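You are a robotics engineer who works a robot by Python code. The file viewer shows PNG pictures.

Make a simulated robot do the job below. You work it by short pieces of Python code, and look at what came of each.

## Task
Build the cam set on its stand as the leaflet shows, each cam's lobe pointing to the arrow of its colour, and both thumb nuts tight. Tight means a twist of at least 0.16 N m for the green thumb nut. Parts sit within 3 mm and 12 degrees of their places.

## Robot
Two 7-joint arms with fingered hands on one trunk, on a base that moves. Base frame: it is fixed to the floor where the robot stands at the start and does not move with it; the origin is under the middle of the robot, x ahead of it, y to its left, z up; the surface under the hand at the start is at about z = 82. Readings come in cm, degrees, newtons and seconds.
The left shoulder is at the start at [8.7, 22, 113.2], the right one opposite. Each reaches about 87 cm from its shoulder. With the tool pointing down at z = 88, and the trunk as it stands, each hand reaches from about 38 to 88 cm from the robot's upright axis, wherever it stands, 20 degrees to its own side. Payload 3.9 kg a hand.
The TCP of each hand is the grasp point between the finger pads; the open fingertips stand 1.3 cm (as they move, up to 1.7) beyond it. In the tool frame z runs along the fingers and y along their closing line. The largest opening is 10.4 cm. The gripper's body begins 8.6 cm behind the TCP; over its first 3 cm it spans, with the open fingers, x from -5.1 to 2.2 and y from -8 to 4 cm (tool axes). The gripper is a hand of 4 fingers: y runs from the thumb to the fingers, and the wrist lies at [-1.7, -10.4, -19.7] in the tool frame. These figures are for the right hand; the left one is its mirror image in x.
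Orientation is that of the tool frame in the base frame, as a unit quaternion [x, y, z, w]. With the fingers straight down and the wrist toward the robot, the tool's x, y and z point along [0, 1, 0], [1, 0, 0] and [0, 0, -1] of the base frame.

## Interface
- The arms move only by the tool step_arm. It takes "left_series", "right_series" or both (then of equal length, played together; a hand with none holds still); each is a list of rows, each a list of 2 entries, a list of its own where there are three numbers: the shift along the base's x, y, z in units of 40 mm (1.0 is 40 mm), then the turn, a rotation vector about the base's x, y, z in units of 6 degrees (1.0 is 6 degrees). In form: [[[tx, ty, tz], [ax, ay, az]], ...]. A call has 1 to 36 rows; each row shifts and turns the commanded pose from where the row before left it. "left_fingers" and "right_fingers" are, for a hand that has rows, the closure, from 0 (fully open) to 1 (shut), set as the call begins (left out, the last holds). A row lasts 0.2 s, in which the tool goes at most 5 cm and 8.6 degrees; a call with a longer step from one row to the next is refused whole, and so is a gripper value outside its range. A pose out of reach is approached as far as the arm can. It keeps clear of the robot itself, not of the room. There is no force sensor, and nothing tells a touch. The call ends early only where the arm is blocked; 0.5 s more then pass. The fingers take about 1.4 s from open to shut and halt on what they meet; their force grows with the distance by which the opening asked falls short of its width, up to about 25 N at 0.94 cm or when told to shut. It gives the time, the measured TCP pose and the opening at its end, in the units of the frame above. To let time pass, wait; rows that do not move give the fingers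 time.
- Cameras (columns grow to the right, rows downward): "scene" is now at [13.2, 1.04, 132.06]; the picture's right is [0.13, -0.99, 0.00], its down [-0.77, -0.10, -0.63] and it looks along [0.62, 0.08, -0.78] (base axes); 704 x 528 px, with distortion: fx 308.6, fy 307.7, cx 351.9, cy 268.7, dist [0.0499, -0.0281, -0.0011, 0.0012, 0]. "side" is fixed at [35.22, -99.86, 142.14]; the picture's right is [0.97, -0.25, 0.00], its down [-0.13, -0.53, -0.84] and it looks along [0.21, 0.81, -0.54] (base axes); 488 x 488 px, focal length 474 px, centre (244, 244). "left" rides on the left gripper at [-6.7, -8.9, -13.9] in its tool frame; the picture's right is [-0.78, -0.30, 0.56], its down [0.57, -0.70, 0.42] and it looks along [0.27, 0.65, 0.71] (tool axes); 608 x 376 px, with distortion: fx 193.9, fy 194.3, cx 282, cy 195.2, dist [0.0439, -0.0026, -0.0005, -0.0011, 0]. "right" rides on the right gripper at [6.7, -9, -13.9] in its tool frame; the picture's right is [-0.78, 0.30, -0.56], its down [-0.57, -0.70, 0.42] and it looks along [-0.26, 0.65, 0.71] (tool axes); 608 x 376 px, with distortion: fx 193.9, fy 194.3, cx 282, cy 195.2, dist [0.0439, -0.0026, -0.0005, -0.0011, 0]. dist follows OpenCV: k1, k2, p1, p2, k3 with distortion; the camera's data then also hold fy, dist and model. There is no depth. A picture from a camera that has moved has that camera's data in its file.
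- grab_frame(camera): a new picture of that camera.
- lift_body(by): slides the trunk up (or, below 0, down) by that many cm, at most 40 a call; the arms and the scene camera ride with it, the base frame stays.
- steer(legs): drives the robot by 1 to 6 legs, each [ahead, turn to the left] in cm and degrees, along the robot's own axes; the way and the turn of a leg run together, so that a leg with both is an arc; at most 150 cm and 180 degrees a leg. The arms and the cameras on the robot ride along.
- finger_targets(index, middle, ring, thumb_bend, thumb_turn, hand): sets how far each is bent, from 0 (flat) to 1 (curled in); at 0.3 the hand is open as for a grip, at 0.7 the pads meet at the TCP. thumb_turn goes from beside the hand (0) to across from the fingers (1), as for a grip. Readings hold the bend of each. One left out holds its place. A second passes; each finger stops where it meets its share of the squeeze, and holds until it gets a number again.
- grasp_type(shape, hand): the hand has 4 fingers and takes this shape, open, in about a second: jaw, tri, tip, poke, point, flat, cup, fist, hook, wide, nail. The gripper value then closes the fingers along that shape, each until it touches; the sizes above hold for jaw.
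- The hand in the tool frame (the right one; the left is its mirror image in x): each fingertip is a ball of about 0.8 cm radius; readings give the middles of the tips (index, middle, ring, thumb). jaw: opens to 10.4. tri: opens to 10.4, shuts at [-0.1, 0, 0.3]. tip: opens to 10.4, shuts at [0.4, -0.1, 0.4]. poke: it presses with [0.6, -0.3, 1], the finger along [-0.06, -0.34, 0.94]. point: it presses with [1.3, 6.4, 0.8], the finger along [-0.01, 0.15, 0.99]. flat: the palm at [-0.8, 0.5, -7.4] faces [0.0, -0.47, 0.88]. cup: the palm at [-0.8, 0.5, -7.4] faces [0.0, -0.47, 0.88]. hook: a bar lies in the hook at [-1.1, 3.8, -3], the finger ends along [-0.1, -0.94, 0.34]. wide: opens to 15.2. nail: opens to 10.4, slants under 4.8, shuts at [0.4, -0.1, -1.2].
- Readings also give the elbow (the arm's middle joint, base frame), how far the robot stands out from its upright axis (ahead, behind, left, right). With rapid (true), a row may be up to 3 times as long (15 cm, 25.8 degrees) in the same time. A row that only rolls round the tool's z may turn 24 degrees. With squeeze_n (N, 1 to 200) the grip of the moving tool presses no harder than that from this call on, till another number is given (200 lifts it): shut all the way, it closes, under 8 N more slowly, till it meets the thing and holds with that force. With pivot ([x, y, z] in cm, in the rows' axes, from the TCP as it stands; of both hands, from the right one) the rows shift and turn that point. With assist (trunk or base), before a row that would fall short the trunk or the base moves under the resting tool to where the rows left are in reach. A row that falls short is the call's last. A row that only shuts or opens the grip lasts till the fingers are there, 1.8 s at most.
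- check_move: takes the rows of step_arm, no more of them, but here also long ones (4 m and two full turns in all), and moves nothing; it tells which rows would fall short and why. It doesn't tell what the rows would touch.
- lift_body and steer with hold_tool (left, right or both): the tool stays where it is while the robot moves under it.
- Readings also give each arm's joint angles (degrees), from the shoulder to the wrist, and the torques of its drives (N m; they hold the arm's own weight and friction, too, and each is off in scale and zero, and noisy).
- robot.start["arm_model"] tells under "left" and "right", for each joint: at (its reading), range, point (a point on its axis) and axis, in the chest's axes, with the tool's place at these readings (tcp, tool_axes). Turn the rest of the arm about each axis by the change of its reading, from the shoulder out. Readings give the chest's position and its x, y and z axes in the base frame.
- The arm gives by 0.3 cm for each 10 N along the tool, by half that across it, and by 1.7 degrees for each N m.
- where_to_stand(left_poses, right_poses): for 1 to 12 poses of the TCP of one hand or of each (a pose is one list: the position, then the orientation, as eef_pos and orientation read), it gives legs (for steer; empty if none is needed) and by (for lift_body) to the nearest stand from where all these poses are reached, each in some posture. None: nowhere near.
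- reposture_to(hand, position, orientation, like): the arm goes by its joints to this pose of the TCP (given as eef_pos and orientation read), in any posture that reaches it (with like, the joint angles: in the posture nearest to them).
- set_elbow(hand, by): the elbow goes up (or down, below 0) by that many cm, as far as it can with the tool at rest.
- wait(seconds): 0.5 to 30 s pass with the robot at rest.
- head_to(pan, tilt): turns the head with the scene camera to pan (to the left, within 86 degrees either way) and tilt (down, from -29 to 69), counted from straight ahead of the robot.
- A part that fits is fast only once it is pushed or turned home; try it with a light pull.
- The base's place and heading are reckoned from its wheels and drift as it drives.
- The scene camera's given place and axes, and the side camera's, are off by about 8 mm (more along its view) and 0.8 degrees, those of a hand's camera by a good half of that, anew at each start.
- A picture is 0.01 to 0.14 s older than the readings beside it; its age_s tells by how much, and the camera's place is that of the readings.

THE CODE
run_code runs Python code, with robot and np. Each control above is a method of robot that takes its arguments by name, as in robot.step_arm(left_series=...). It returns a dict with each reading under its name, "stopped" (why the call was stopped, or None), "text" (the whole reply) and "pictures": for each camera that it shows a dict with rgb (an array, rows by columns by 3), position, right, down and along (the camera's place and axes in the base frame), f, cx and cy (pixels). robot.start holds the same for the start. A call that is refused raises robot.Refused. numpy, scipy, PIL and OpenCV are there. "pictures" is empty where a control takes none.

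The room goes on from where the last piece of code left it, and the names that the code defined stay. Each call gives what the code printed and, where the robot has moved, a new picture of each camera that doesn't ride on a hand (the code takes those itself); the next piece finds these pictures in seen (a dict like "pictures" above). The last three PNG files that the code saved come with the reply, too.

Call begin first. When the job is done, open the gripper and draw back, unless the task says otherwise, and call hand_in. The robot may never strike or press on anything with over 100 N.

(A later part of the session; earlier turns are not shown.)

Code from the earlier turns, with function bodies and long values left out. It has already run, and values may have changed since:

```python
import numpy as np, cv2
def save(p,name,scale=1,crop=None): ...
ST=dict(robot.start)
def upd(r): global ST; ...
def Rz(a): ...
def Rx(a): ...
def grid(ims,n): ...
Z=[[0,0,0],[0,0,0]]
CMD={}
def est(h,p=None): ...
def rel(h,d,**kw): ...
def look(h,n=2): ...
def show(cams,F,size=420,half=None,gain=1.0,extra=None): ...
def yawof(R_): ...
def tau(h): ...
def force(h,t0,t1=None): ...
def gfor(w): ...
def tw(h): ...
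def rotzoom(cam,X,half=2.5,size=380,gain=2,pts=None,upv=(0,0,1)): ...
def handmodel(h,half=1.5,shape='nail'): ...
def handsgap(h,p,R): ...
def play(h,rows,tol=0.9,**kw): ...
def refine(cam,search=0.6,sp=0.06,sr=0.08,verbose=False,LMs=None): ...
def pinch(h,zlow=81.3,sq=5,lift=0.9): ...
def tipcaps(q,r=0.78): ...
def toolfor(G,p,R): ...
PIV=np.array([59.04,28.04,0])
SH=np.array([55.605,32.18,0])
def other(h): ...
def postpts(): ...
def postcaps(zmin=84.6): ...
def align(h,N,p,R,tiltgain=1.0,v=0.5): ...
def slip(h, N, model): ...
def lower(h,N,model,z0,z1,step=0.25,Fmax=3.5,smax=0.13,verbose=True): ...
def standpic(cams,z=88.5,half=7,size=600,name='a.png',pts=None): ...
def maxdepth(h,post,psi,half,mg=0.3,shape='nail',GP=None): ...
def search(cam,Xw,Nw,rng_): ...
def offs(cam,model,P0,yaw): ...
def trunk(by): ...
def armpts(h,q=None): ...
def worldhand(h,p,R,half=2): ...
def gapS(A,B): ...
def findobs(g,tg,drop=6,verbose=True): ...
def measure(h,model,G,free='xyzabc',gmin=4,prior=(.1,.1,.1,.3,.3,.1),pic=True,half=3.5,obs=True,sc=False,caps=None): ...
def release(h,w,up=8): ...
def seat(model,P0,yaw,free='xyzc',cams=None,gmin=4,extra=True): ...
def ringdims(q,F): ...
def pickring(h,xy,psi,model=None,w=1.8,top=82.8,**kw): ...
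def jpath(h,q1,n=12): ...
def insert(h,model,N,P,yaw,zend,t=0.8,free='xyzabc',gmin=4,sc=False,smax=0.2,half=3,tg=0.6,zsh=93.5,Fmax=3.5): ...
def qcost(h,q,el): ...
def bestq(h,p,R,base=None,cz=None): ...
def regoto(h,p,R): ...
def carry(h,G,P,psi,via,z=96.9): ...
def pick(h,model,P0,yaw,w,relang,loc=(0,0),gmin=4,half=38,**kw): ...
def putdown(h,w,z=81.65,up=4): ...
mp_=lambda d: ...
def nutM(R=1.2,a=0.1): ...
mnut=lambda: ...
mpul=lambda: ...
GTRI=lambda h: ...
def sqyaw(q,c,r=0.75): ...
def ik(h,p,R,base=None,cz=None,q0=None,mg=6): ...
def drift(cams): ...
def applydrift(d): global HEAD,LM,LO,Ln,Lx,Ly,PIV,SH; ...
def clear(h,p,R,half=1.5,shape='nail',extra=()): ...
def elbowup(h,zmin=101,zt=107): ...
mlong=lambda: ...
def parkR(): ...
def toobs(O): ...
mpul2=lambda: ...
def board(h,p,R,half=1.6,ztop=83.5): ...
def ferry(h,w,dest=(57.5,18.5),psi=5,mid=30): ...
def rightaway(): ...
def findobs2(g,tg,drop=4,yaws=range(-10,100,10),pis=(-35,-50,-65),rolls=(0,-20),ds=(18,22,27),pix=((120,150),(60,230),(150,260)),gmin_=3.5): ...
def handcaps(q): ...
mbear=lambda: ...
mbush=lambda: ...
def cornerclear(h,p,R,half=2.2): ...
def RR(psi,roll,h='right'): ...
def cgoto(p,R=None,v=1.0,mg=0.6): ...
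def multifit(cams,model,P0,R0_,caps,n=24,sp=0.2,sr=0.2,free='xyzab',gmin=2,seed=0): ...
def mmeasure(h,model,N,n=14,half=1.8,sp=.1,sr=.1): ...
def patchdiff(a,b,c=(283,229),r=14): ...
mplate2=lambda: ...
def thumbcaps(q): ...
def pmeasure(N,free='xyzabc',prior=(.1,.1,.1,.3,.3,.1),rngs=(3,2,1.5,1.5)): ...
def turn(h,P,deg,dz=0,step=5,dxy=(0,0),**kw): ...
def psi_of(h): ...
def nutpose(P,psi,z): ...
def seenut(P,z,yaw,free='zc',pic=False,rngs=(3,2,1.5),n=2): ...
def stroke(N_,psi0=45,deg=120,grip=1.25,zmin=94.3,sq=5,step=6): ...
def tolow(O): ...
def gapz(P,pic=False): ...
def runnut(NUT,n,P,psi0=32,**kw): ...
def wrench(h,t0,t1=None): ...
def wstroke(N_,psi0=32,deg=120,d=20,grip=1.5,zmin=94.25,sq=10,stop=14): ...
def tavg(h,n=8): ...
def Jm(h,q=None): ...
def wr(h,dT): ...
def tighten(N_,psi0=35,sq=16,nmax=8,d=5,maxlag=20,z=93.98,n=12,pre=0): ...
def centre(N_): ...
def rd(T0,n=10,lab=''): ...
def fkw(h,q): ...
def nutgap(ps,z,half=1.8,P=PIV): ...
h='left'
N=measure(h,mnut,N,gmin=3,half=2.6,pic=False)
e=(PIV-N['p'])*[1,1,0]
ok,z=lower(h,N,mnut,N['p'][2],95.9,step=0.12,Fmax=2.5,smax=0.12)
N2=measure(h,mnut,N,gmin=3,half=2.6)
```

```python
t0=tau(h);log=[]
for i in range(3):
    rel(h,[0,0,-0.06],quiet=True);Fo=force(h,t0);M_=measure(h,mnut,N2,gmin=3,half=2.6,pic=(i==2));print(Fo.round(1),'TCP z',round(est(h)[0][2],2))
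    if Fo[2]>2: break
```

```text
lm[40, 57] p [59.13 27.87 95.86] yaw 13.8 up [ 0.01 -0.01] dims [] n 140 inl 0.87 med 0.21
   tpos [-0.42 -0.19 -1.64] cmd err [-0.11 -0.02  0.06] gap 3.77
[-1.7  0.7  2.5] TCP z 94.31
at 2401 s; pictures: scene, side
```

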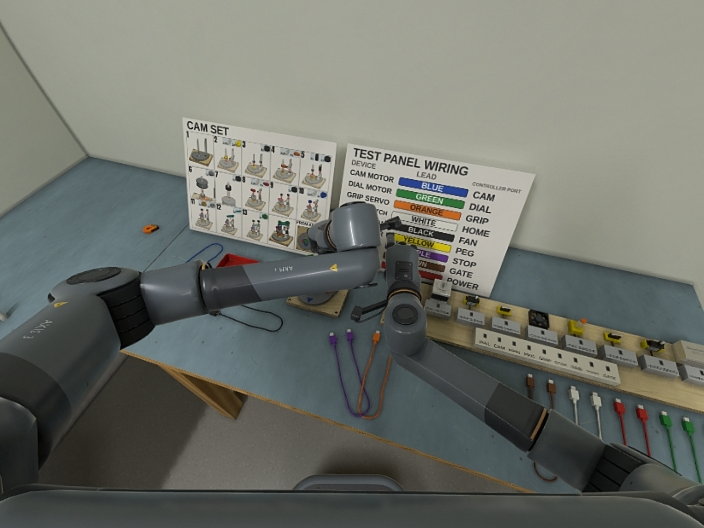

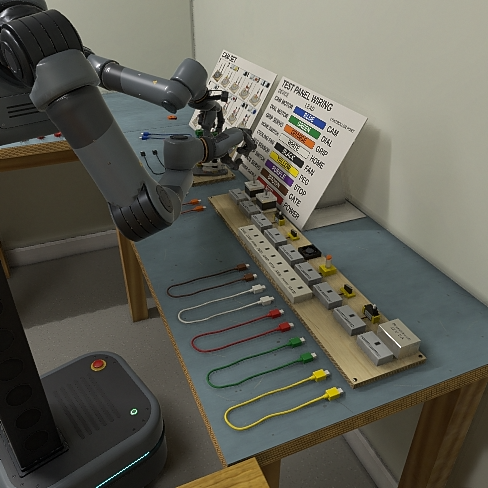

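```python
Pc=CMD[h][0]+CMD[h][1].apply(M_['tpos']);print(Pc,psi_of(h))
ps=psi_of(h);turn(h,Pc,74-ps,step=4);print(tw(h),handsgap(h,*CMD[h]))
for d in(-30,-30,-26):
    turn(h,Pc,d,step=4,dz=-0.01);M_=measure(h,mnut,M_,gmin=3,half=2.6);print('psi',round(psi_of(h)),np.round(ST['left_joint angles']).astype(int))
```

```text
[59.25 27.9  95.8 ] 60.08526188188661
3.65 3.8168918604672024
lm[40, 57] p [59.12 27.86 95.86] yaw -3.7 up [0.03 0.01] dims [] n 130 inl 0.82 med 0.22
   tpos [-0.44 -0.19 -1.63] cmd err [-0.14 -0.01  0.09] gap 3.75
psi 44 [ 54  36 -74 104  23 -89  98]
lm[52, 57] p [59.07 27.85 95.9 ] yaw -31.2 up [0.03 0.03] dims [] n 200 inl 0.83 med 0.21
   tpos [-0.45 -0.22 -1.66] cmd err [-0.16 -0.01  0.1 ] gap 3.75
psi 14 [ 54  47 -75 108  27 -64  75]
lm[44, 52] p [59.09 27.85 95.88] yaw -62.8 up [0.03 0.04] dims [] n 213 inl 0.65 med 0.32
   tpos [-0.52 -0.21 -1.68] cmd err [-0.11  0.05  0.08] gap 3.75
psi -12 [ 59  53 -79 108  41 -44  47]
at 2408 s; pictures: scene, side, a.png
```

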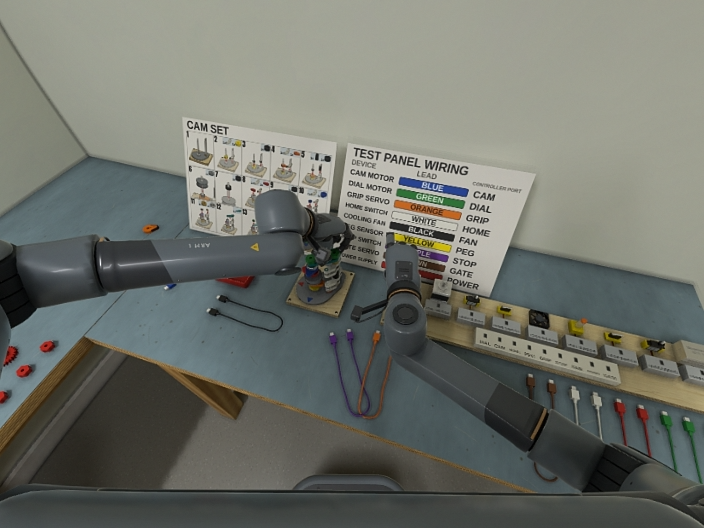

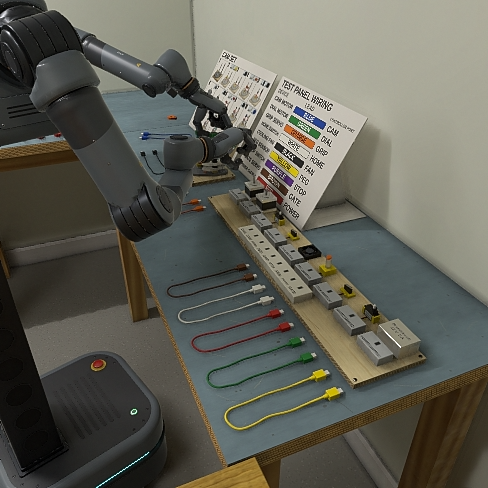

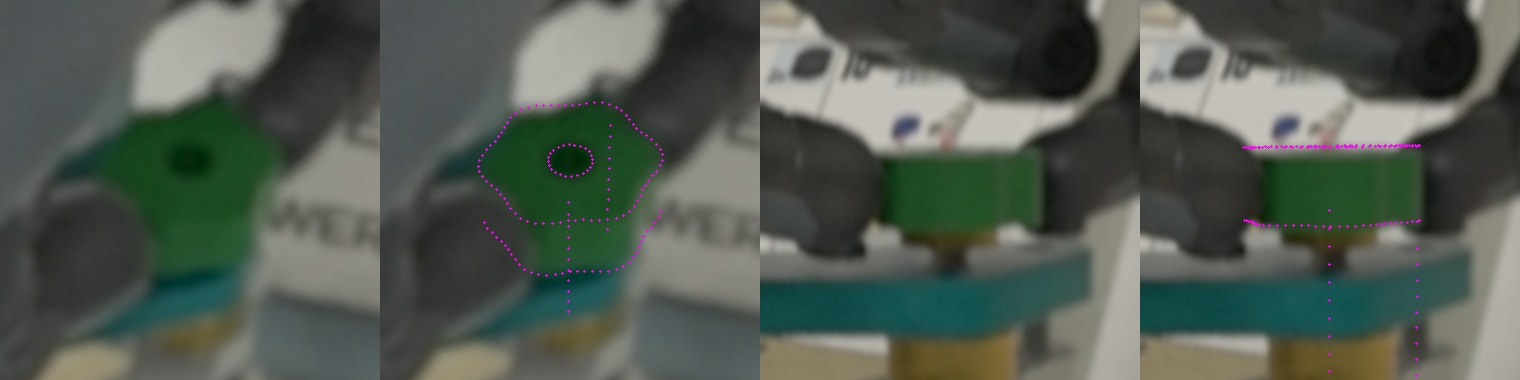

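```python
print(gapz(PIV));t0=tau(h)
for i in range(3):
    rel(h,[0,0,0.1],quiet=True);print(force(h,t0).round(1),gapz(PIV,True),round(est(h)[0][2],2),tw(h))
```

```text
(np.float64(94.88), np.float64(95.78))
[-0.5  0.6 -1.2] (np.float64(94.87), np.float64(95.78)) 94.37 3.75
[ 1.3  0.1 -3.2] (np.float64(94.88), np.float64(95.77)) 94.37 3.75
[ 1.1  0.2 -4.5] (np.float64(94.88), np.float64(95.76)) 94.45 3.75
at 2409 s; pictures: scene, side, b.png
```

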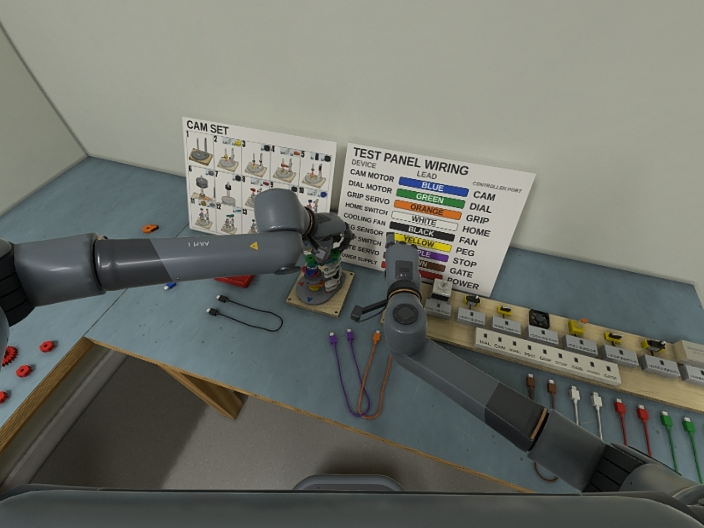

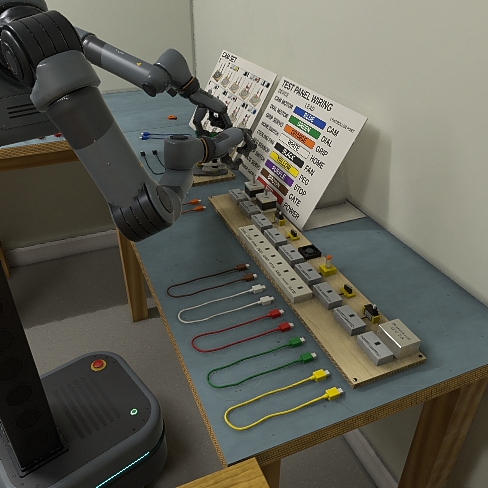

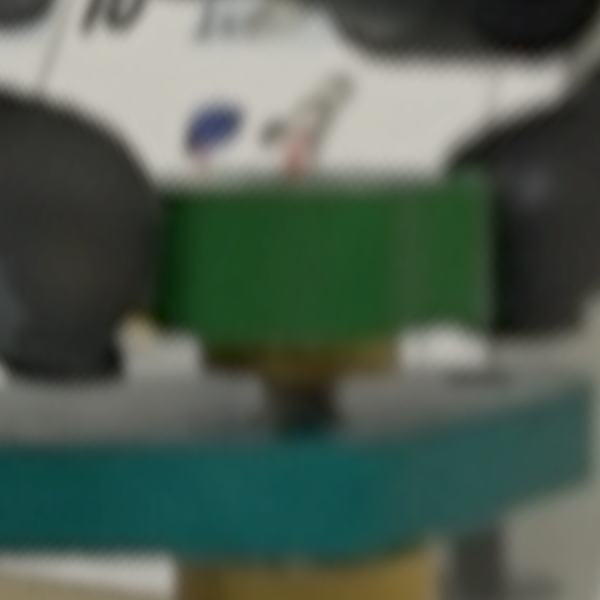

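```python
rel(h,[0,0,-0.17],quiet=True)
play(h,[Z],g=gfor(3.3),squeeze_n=200);upd(robot.wait(seconds=0.5))
A=seenut(PIV,95.82,-62.8,n=3);print(A['z'],A['yaw'],A['inl'],gapz(PIV))
NB=dict(P=np.r_[PIV[:2],0.],z=95.82,yaw=A['yaw'],tot=86.)
def strokeB(N_,end=-8,sq=10):
    ps=N_['yaw']+42.2;ps=45+((ps-45+30)%60-30)
    deg=min(ps-end,85)
    A,B=stroke(N_,psi0=45,deg=deg,grip=1.5,zmin=94.3,sq=sq,step=6);gz=gapz(N_['P']);print('   side',float(gz[0]),float(gz[1]))
    if abs(gz[1]-gz[0]-0.93)<0.07: N_['z']=gz[1]+0.04
    assert psi_of('left')>-18
    return A,B,deg
for i in range(4): A,B,deg=strokeB(NB)
save(grid(show([A['q']],A,400,30,1.5)+show([B['q']],B,400,30,1.5),2),'a.png');gapz(PIV,True)
```

```text
95.82989412106939 -62.30725121194948 0.7037037037037037 (np.float64(94.88), np.float64(95.78))
psi 40 dyaw 2 turned 45 tot 131 z 95.82 95.81 inl 0.71 0.73 gap 3.50 3.63 [ 56  53 -76 109  37 -46  52] 120
   side 94.89 95.77
psi 57 dyaw -1 turned 58 tot 189 z 95.81 95.82 inl 0.77 0.64 gap 3.55 3.61 [ 56  53 -76 109  36 -46  52] 120
   side 94.86 95.76
psi 58 dyaw -5 turned 74 tot 263 z 95.80 95.76 inl 0.82 0.74 gap 3.61 3.50 [ 58  54 -78 108  41 -42  46] 121
   side 94.84 95.72
psi 39 dyaw 0 turned 39 tot 302 z 95.77 95.78 inl 0.70 0.72 gap 3.58 3.57 [ 55  53 -76 109  36 -46  52] 120
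   side 94.83 95.71
at 2447 s; pictures: scene, side, a.png, b.png
```

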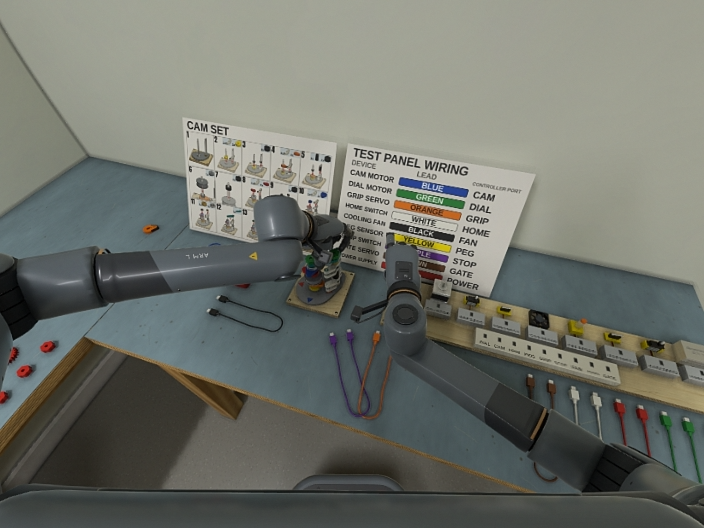

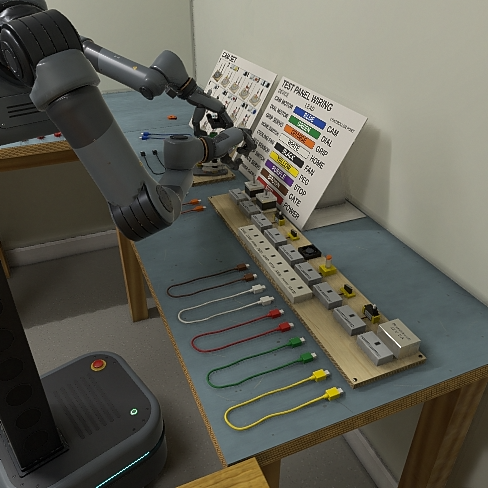

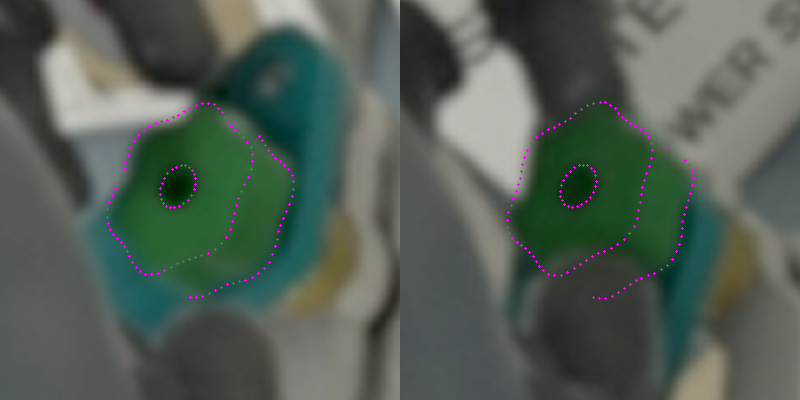

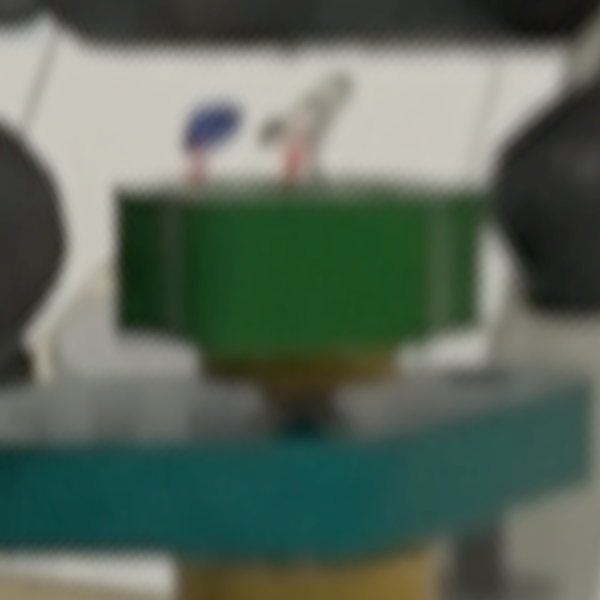

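```python
for i in range(12):
    A,B,deg=strokeB(NB)
    if ST['left_elbow'][2]>124: upd(robot.set_elbow(hand='left',by=119-ST['left_elbow'][2]))
    if A['yaw']-B['yaw']<deg-22 or NB['z']<95.52: break
save(grid(show([A['q']],A,400,30,1.5)+show([B['q']],B,400,30,1.5),2),'a.png');gapz(PIV,True)
```

```text
psi 60 dyaw -3 turned 54 tot 356 z 95.77 95.74 inl 0.76 0.66 gap 3.52 3.52 [ 56  53 -76 109  36 -46  52] 120
   side 94.78 95.69
psi 63 dyaw -8 turned 81 tot 438 z 95.76 95.72 inl 0.85 0.67 gap 3.55 3.58 [ 59  54 -78 108  44 -40  41] 121
   side 94.77 95.67
psi 33 dyaw 5 turned 40 tot 478 z 95.71 95.73 inl 0.67 0.68 gap 3.61 3.60 [ 54  52 -75 109  33 -50  57] 119
   side 94.78 95.68
psi 58 dyaw 4 turned 59 tot 537 z 95.71 95.70 inl 0.76 0.67 gap 3.57 3.42 [ 56  53 -76 109  36 -46  52] 120
   side 94.76 95.65
psi 62 dyaw -8 turned 80 tot 617 z 95.71 95.69 inl 0.82 0.74 gap 3.56 3.56 [ 58  54 -78 108  45 -41  41] 121
   side 94.71 95.62
psi 34 dyaw 4 turned 35 tot 651 z 95.66 95.68 inl 0.68 0.68 gap 3.49 3.49 [ 56  53 -77 109  37 -46  52] 120
   side 94.72 95.62
psi 64 dyaw -5 turned 73 tot 724 z 95.69 95.66 inl 0.75 0.71 gap 3.39 3.62 [ 57  54 -77 108  41 -42  46] 120
   side 94.7 95.6
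psi 46 dyaw 4 turned 59 tot 783 z 95.62 95.66 inl 0.69 0.72 gap 3.55 3.52 [ 54  52 -75 109  33 -50  57] 119
   side 94.69 95.58
psi 52 dyaw 1 turned 50 tot 832 z 95.65 95.62 inl 0.72 0.65 gap 3.71 3.74 [ 56  53 -76 109  36 -46  52] 120
   side 94.67 95.56
psi 63 dyaw -4 turned 75 tot 907 z 95.63 95.58 inl 0.72 0.78 gap 3.61 3.61 [ 56  53 -76 108  40 -43  46] 120
   side 94.64 95.54
psi 44 dyaw 5 turned 56 tot 963 z 95.56 95.57 inl 0.75 0.69 gap 3.60 3.60 [ 54  51 -75 109  32 -50  59] 119
   side 94.63 95.54
psi 54 dyaw 1 turned 52 tot 1015 z 95.59 95.59 inl 0.70 0.74 gap 3.64 3.53 [ 55  52 -76 108  36 -46  52] 120
   side 94.62 95.5
at 2558 s; pictures: scene, side, a.png, b.png
```

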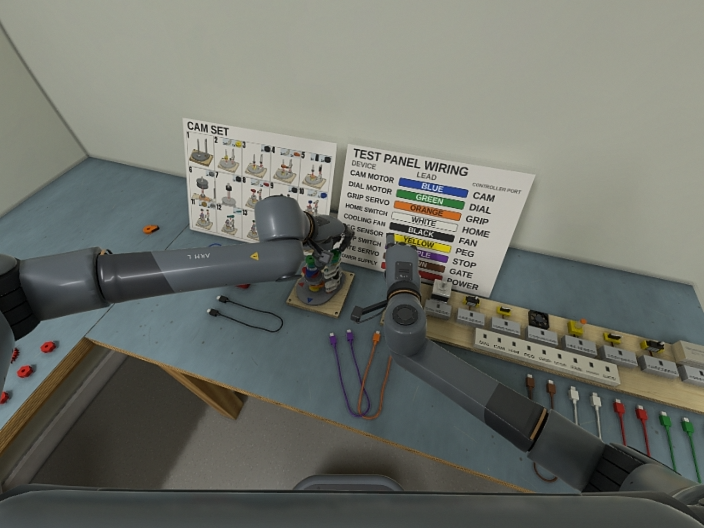

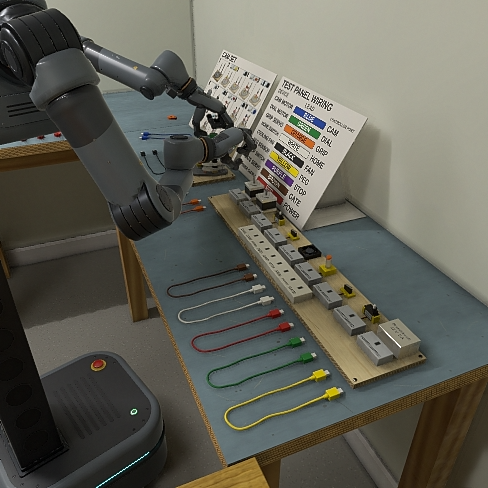

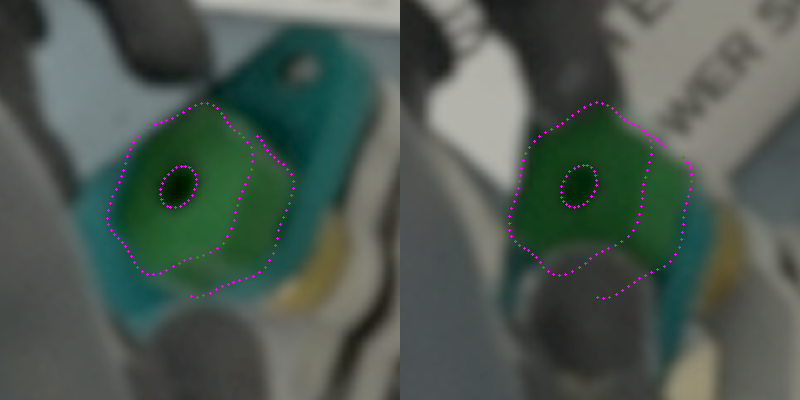

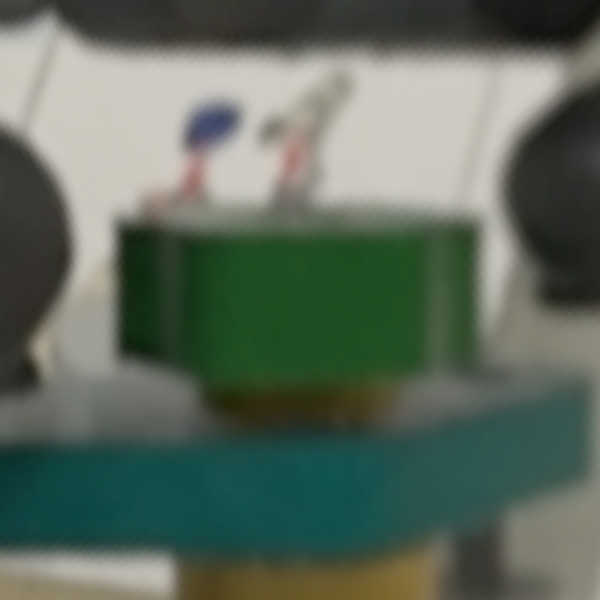

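```python
def wstrokeB(N_,sq=10,stop=16):
    ps=N_['yaw']+42.2;ps=45+((ps-45+30)%60-30)
    n=max(1,int(round((ps+6)/20)));d=(ps+6)/n
    s=wstroke(N_,psi0=45,deg=d*n+.01,d=d,grip=1.5,zmin=94.2,sq=sq,stop=stop)
    gz=gapz(N_['P'])
    if abs(gz[1]-gz[0]-0.91)<0.07: N_['z']=gz[1]+0.06
    assert psi_of('left')>-18
    return s
for i in range(12):
    if wstrokeB(NB): break
gapz(PIV,True);print(NB,psi_of('left'))
```

```text
psi 63 turned 70 tot 1084 [(7, 3.47), (1, 3.47), (-1, 3.64)] [94.59, 95.49]
psi 48 turned 49 tot 1133 [(0, 3.57), (-5, 3.57), (5, 3.57)] [94.55, 95.45]
psi 62 turned 60 tot 1193 [(10, 3.6), (10, 3.6), (8, 3.6)] [94.54, 95.45]
psi 51 turned 58 tot 1251 [(3, 3.48), (6, 3.5), (-1, 3.5)] [94.54, 95.43]
psi 47 turned 51 tot 1302 [(0, 3.5), (-4, 3.5), (2, 3.51)] [94.52, 95.41]
psi 62 turned 52 tot 1353 [(13, 3.46), (13, 3.5), (16, 3.42)] [94.51, 95.4]
{'P': array([59.1 , 27.88,  0.  ]), 'z': np.float64(95.46000000000001), 'yaw': np.float64(-1360.1268600135247), 'tot': np.float64(1353.427434418602)} -14.081808716730812
at 2627 s; pictures: scene, side, b.png
```

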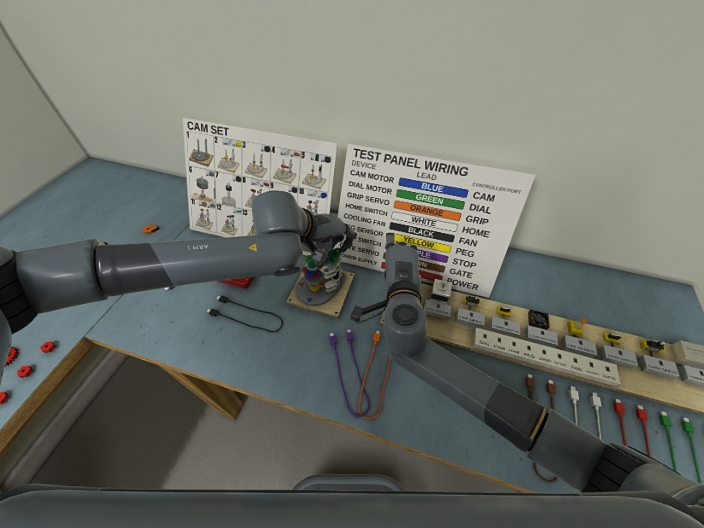

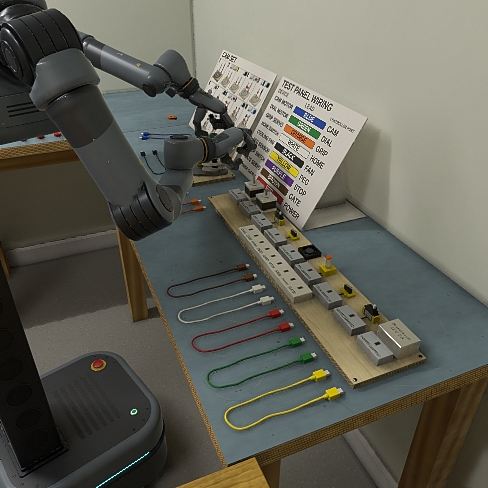

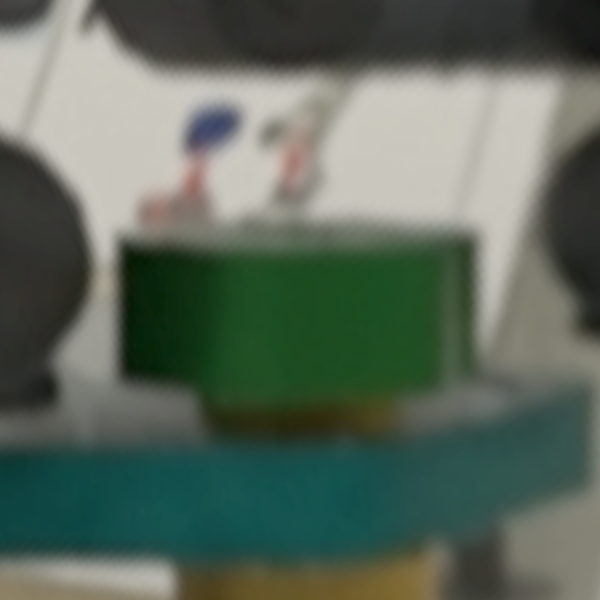

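```python
turn(h,NB['P'],8,step=4)
for i in range(5):
    if wstrokeB(NB,stop=18): break
gapz(PIV,True);print(NB,psi_of('left'))
```

```text
psi 62 turned 1 tot 1355 [(22, 3.57)] [94.06, 94.28]
{'P': array([59.1 , 27.88,  0.  ]), 'z': np.float64(95.46000000000001), 'yaw': np.float64(-1357.5288307043497), 'tot': np.float64(1354.6003954787086)} 39.382093324316884
at 2635 s; pictures: scene, side, b.png
```

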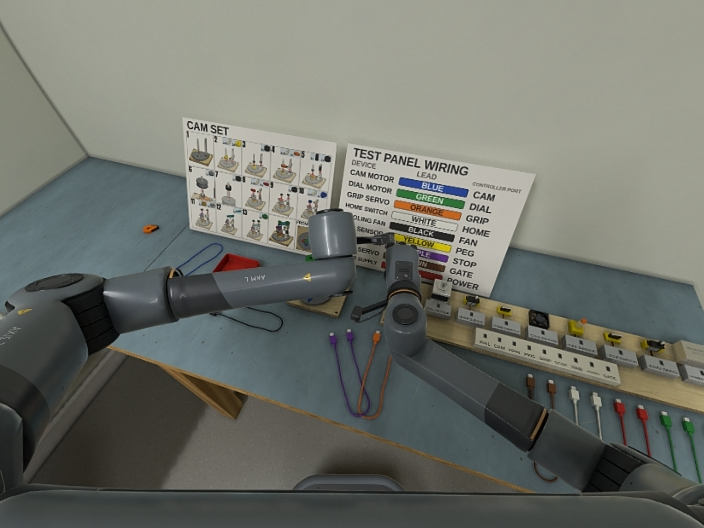

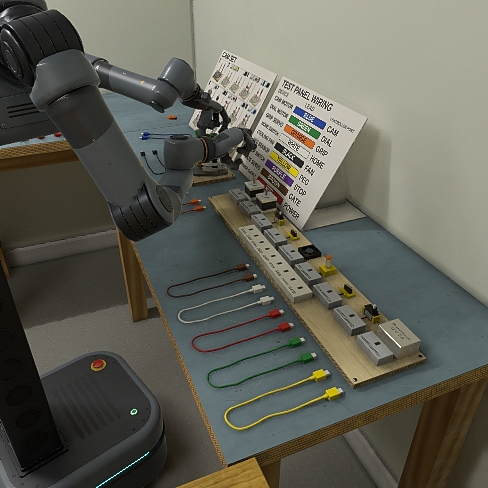

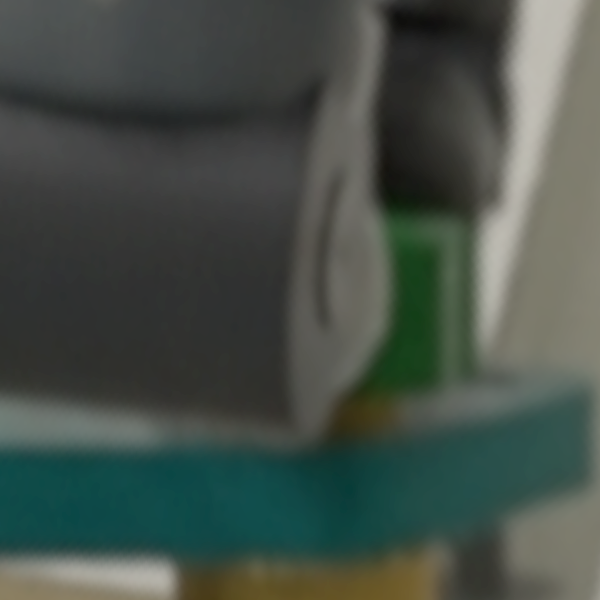

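```python
NB['z']=95.45
M1=tighten(NB,psi0=45,sq=25,nmax=12,d=5,maxlag=22);print(NB,psi_of('left'))
```

```text
psi 65 nut in tool [-0.25 -0.16 -1.43]
gap 3.32 [[-0.85, 1.33, -1.16], [-0.01, -1.88, -1.28]]
[(4, 3.32), (5, 3.32), (1, 3.32), (7, 3.32), (7, 3.32), (7, 3.32), (7, 3.29), (3, 3.29), (0, 3.3), (2, 3.3), (2, 3.3), (8, 3.3)] [[-0.85, 1.33, -1.16], [-0.12, -1.88, -1.4]]
psi 5 nut turned 53; hand applied F [3.3 1.4 1.1] M [-0.07  0.32 -0.32]
{'P': array([59.1 , 27.88,  0.  ]), 'z': 95.45, 'yaw': np.float64(-1406.8907698161245), 'tot': np.float64(1407.9879383583764)} 4.67116929565032
at 2663 s; pictures: scene, side, a.png
```

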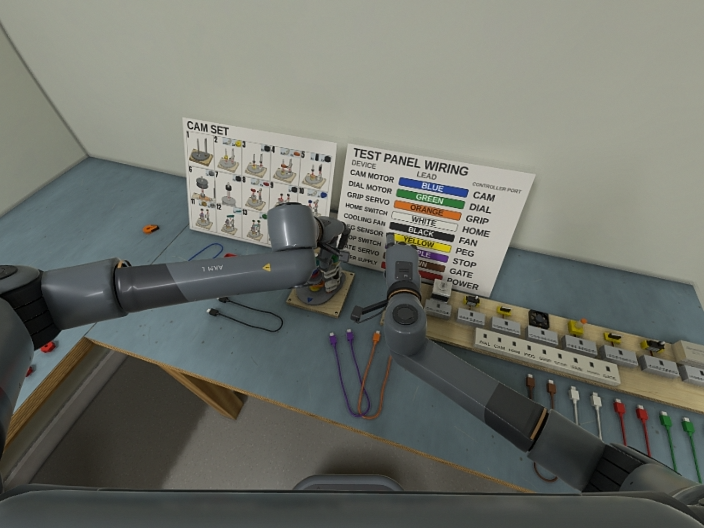

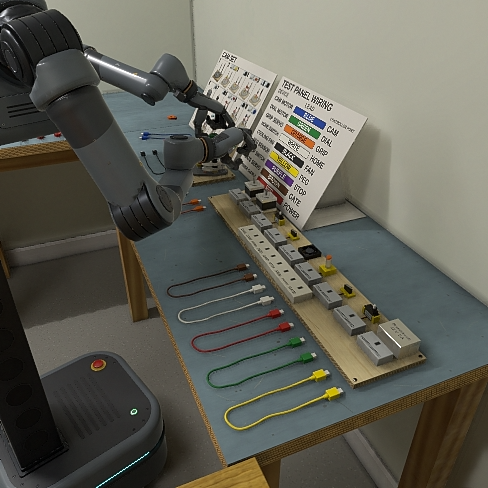

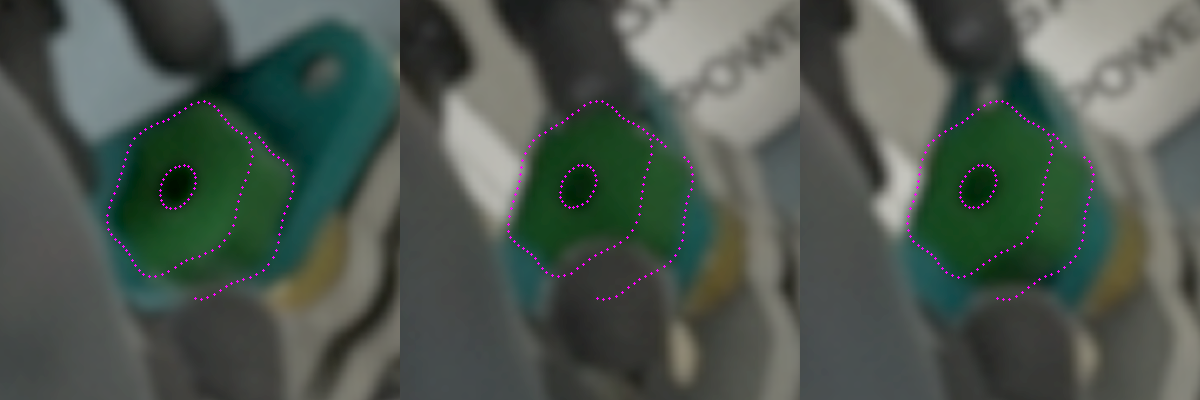

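```python
turn(h,NB['P'],10,step=4);centre(NB)
def tighten2(N_,sq=25,nmax=5,d=5,maxlag=22,n=12):
    P=CMD[h][0]+CMD[h][1].apply([-.39,-.14,-1.45])
    A=seenut(N_['P'],N_['z'],N_['yaw'],n=4);print('off hollow',round((A['yaw']+42.2-psi_of(h)+30)%60-30))
    play(h,[Z],g=1,squeeze_n=sq);upd(robot.wait(seconds=0.8));Tg=tavg(h,n);y=A['yaw'];lag=0
    for i in range(nmax):
        turn(h,P,-d,step=2.5);B=seenut(N_['P'],N_['z'],y-d*0.5,n=3);lag+=d-(y-B['yaw']);y=B['yaw']
        print(round(psi_of(h)),'lag',round(lag),tw(h))
        if lag>maxlag: break
    T1=tavg(h,n);play(h,[Z],g=gfor(3.3),squeeze_n=200);upd(robot.wait(seconds=0.5));T0=tavg(h,n);C=seenut(N_['P'],N_['z'],y,n=4)
    Fo,Mo=wr(h,T1.mean(0)-T0.mean(0));print('nut turned %.0f; F'%(A['yaw']-C['yaw']),Fo.round(1),'M',Mo.round(3))
    N_['tot']+=A['yaw']-C['yaw'];N_['yaw']=C['yaw']
    save(grid(show([A['q']],A,400,30,1.5)+show([B['q']],B,400,30,1.5)+show([C['q']],C,400,30,1.5),3),'a.png')
tighten2(NB);print(psi_of(h),gapz(PIV,True))
```

```text
nut in tool [-0.27 -0.22 -1.44]
nut in tool [-0.36 -0.17 -1.35]
off hollow 3
10 lag 2 3.46
5 lag 3 3.3
0 lag 9 3.36
-5 lag 12 3.36
-10 lag 10 3.4
nut turned 16; F [-2.   0.  -0.9] M [ 0.14  0.07 -0.24]
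-10.328830704349707 (np.float64(94.49), np.float64(95.39))
at 2691 s; pictures: scene, side, a.png, b.png
```

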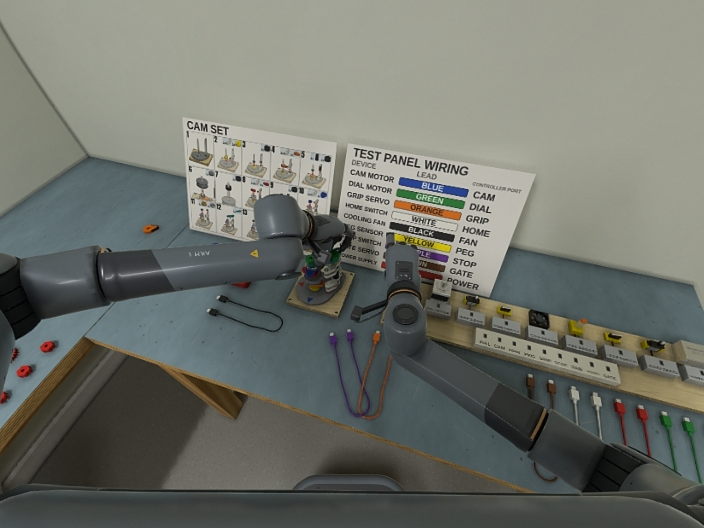

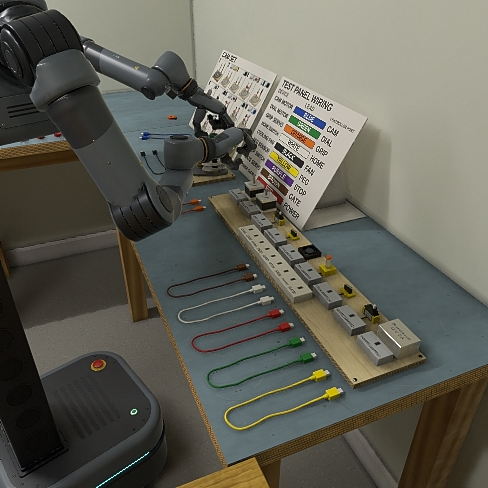

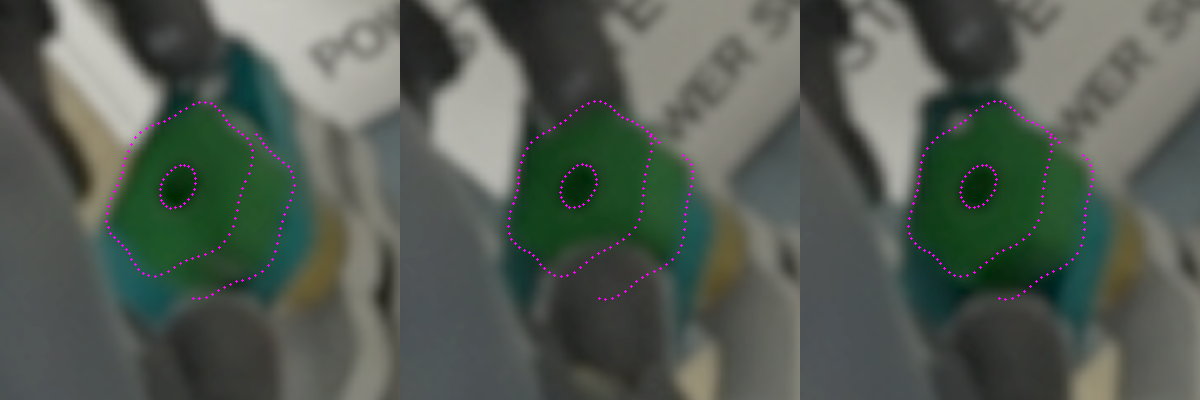

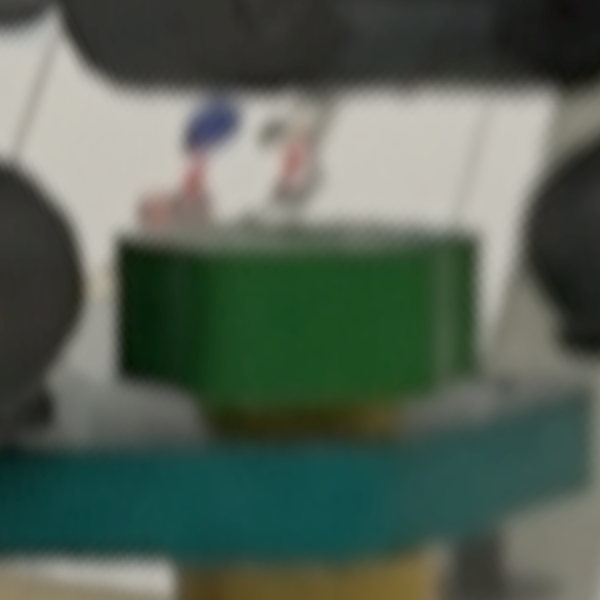

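```python
rel(h,[0,0,0.3],quiet=True);turn(h,NB['P'],59-psi_of(h),step=7);rel(h,[0,0,-0.3],quiet=True);centre(NB)
tighten2(NB,nmax=11,maxlag=20);print(psi_of(h),NB)
```

```text
nut in tool [-0.25  0.07 -1.27]
nut in tool [-0.39 -0.23 -1.36]
off hollow 4
54 lag 5 3.46
49 lag 8 3.46
44 lag 10 3.44
39 lag 17 3.42
34 lag 19 3.46
29 lag 30 3.39
nut turned 1; F [ 2.3 -2.7 -2.3] M [-0.15 -0.06 -0.46]
29.000000000000004 {'P': array([59.1 , 27.88,  0.  ]), 'z': 95.45, 'yaw': np.float64(-1420.9651076064238), 'tot': np.float64(1425.1629846169437)}
at 2723 s; pictures: scene, side, a.png
```

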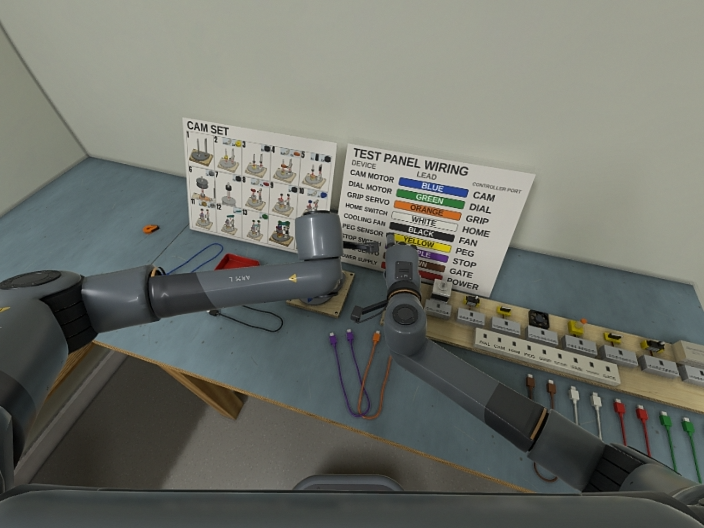

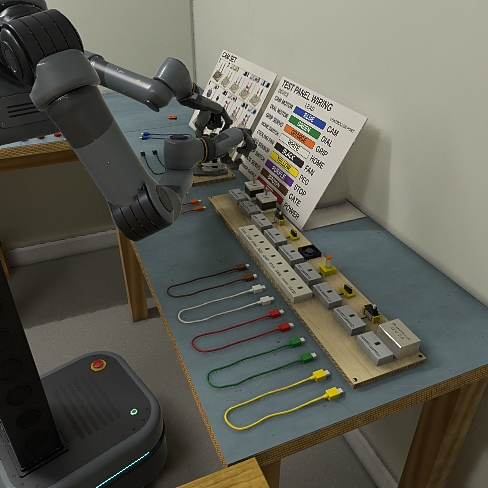

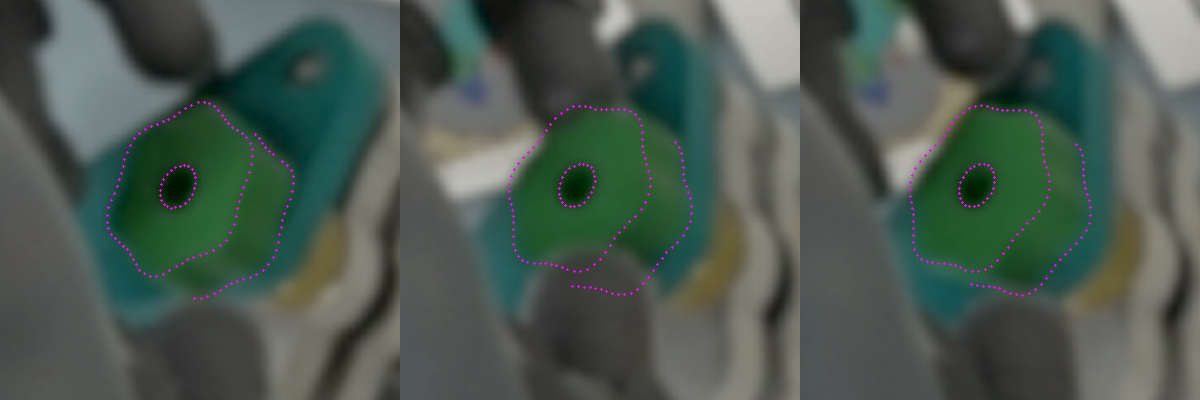

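```python
rel(h,[0,0,0.3],quiet=True);turn(h,NB['P'],4-psi_of(h),step=7);rel(h,[0,0,-0.25],quiet=True);centre(NB)
tighten2(NB,nmax=4,d=4.5,maxlag=25,n=16);print(psi_of(h),NB,gapz(PIV,True))
```

```text
nut in tool [-0.4  -0.16 -1.29]
off hollow 2
0 lag 4 3.29
-5 lag 7 3.29
-9 lag 5 3.29
-14 lag 9 3.42
nut turned 13; F [ 0.6  0.5 -0.7] M [ 0.    0.02 -0.4 ]
-13.999999999999993 {'P': array([59.1 , 27.88,  0.  ]), 'z': 95.45, 'yaw': np.float64(-1429.062514722231), 'tot': np.float64(1437.972505740972)} (np.float64(94.48), np.float64(95.39))
at 2756 s; pictures: scene, side, a.png, b.png
```

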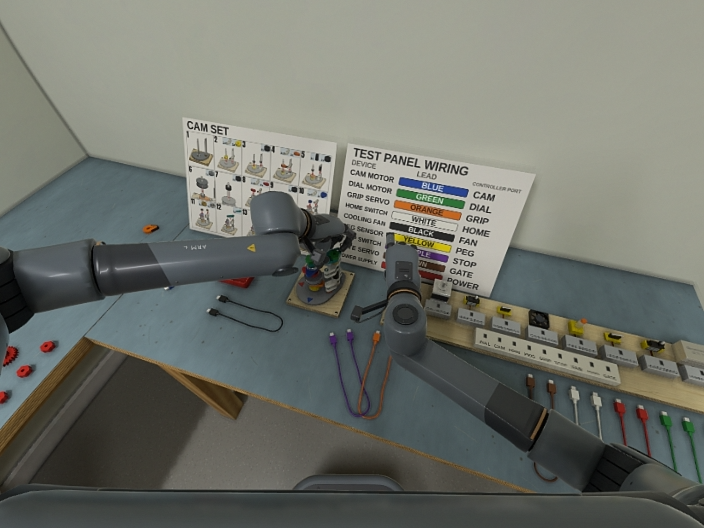

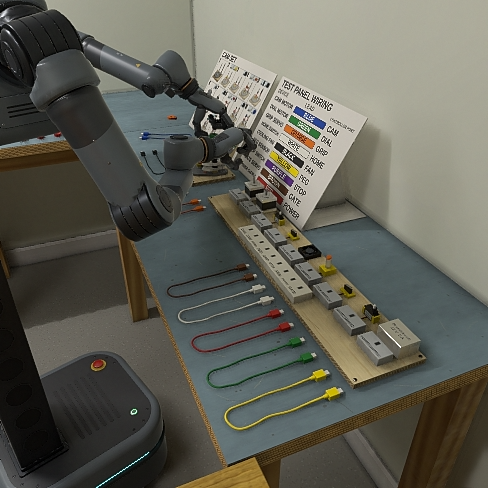

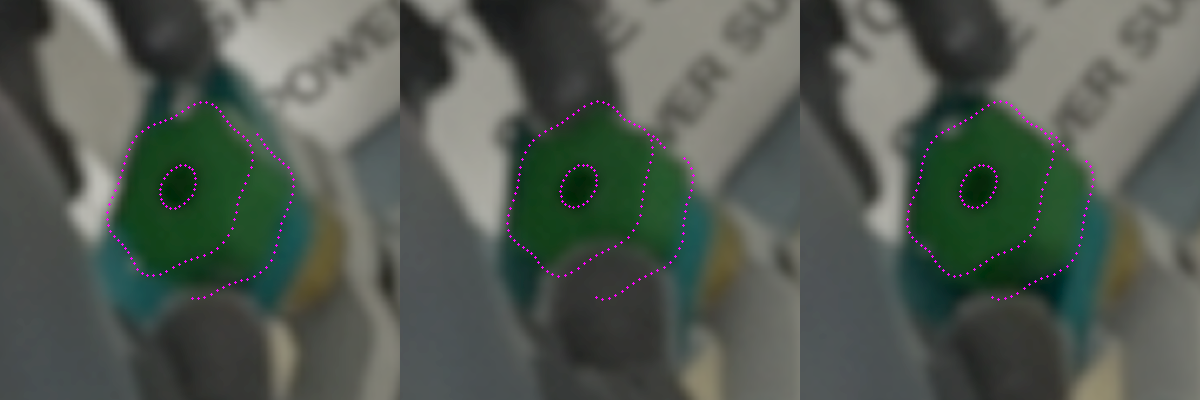

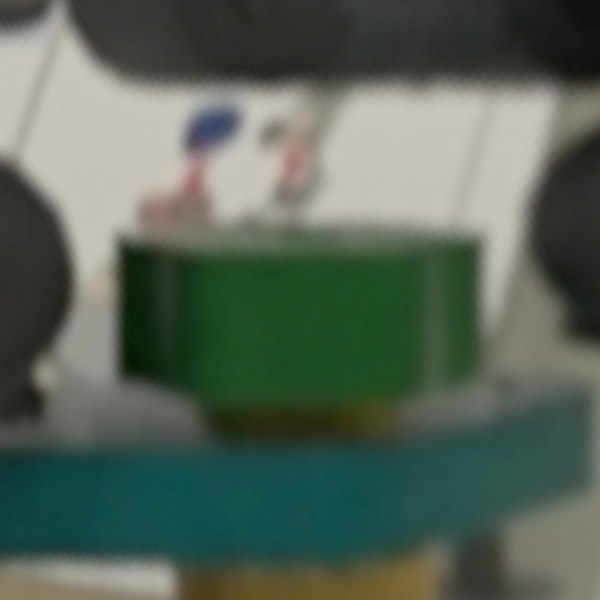

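```python
turn(h,NB['P'],8,step=4);rel(h,[0,0,4.5],v=1)
def nutgap2(ps,z,half):
    p,R=nutpose(SH,ps,z);S=handmodel('left',half,'nail');C=p+R.apply(S[:,:3])
    dr=np.maximum(np.linalg.norm(C[:,:2]-PIV[:2],axis=1)-1.23,0);dz=np.maximum(C[:,2]-95.44,0)
    return round(float((np.hypot(dr,dz)-S[:,3]).min()),2)
for ps in range(-45,61,10): print(ps,nutgap2(ps,94,1.8),nutgap2(ps,94,2.4),clear('left',*nutpose(SH,ps,94),2.4)['leaf'])
ob=refine(look('right',4));save(rotzoom(ob,np.r_[(SH+PIV)[:2]/2,89.5],8,900,1.4),'a.png')
```

```text
-45 -0.35 -0.62 12.48
-35 -0.3 -0.62 12.5
-25 0.06 -0.19 12.64
-15 0.6 0.52 12.34
-5 1.22 1.27 11.93
5 1.87 1.95 11.67
15 2.44 2.53 11.55
25 2.89 2.97 11.59
35 3.18 3.36 11.77
45 3.47 3.74 12.11
55 3.53 3.61 12.58
at 2759 s; pictures: scene, side, a.png
```

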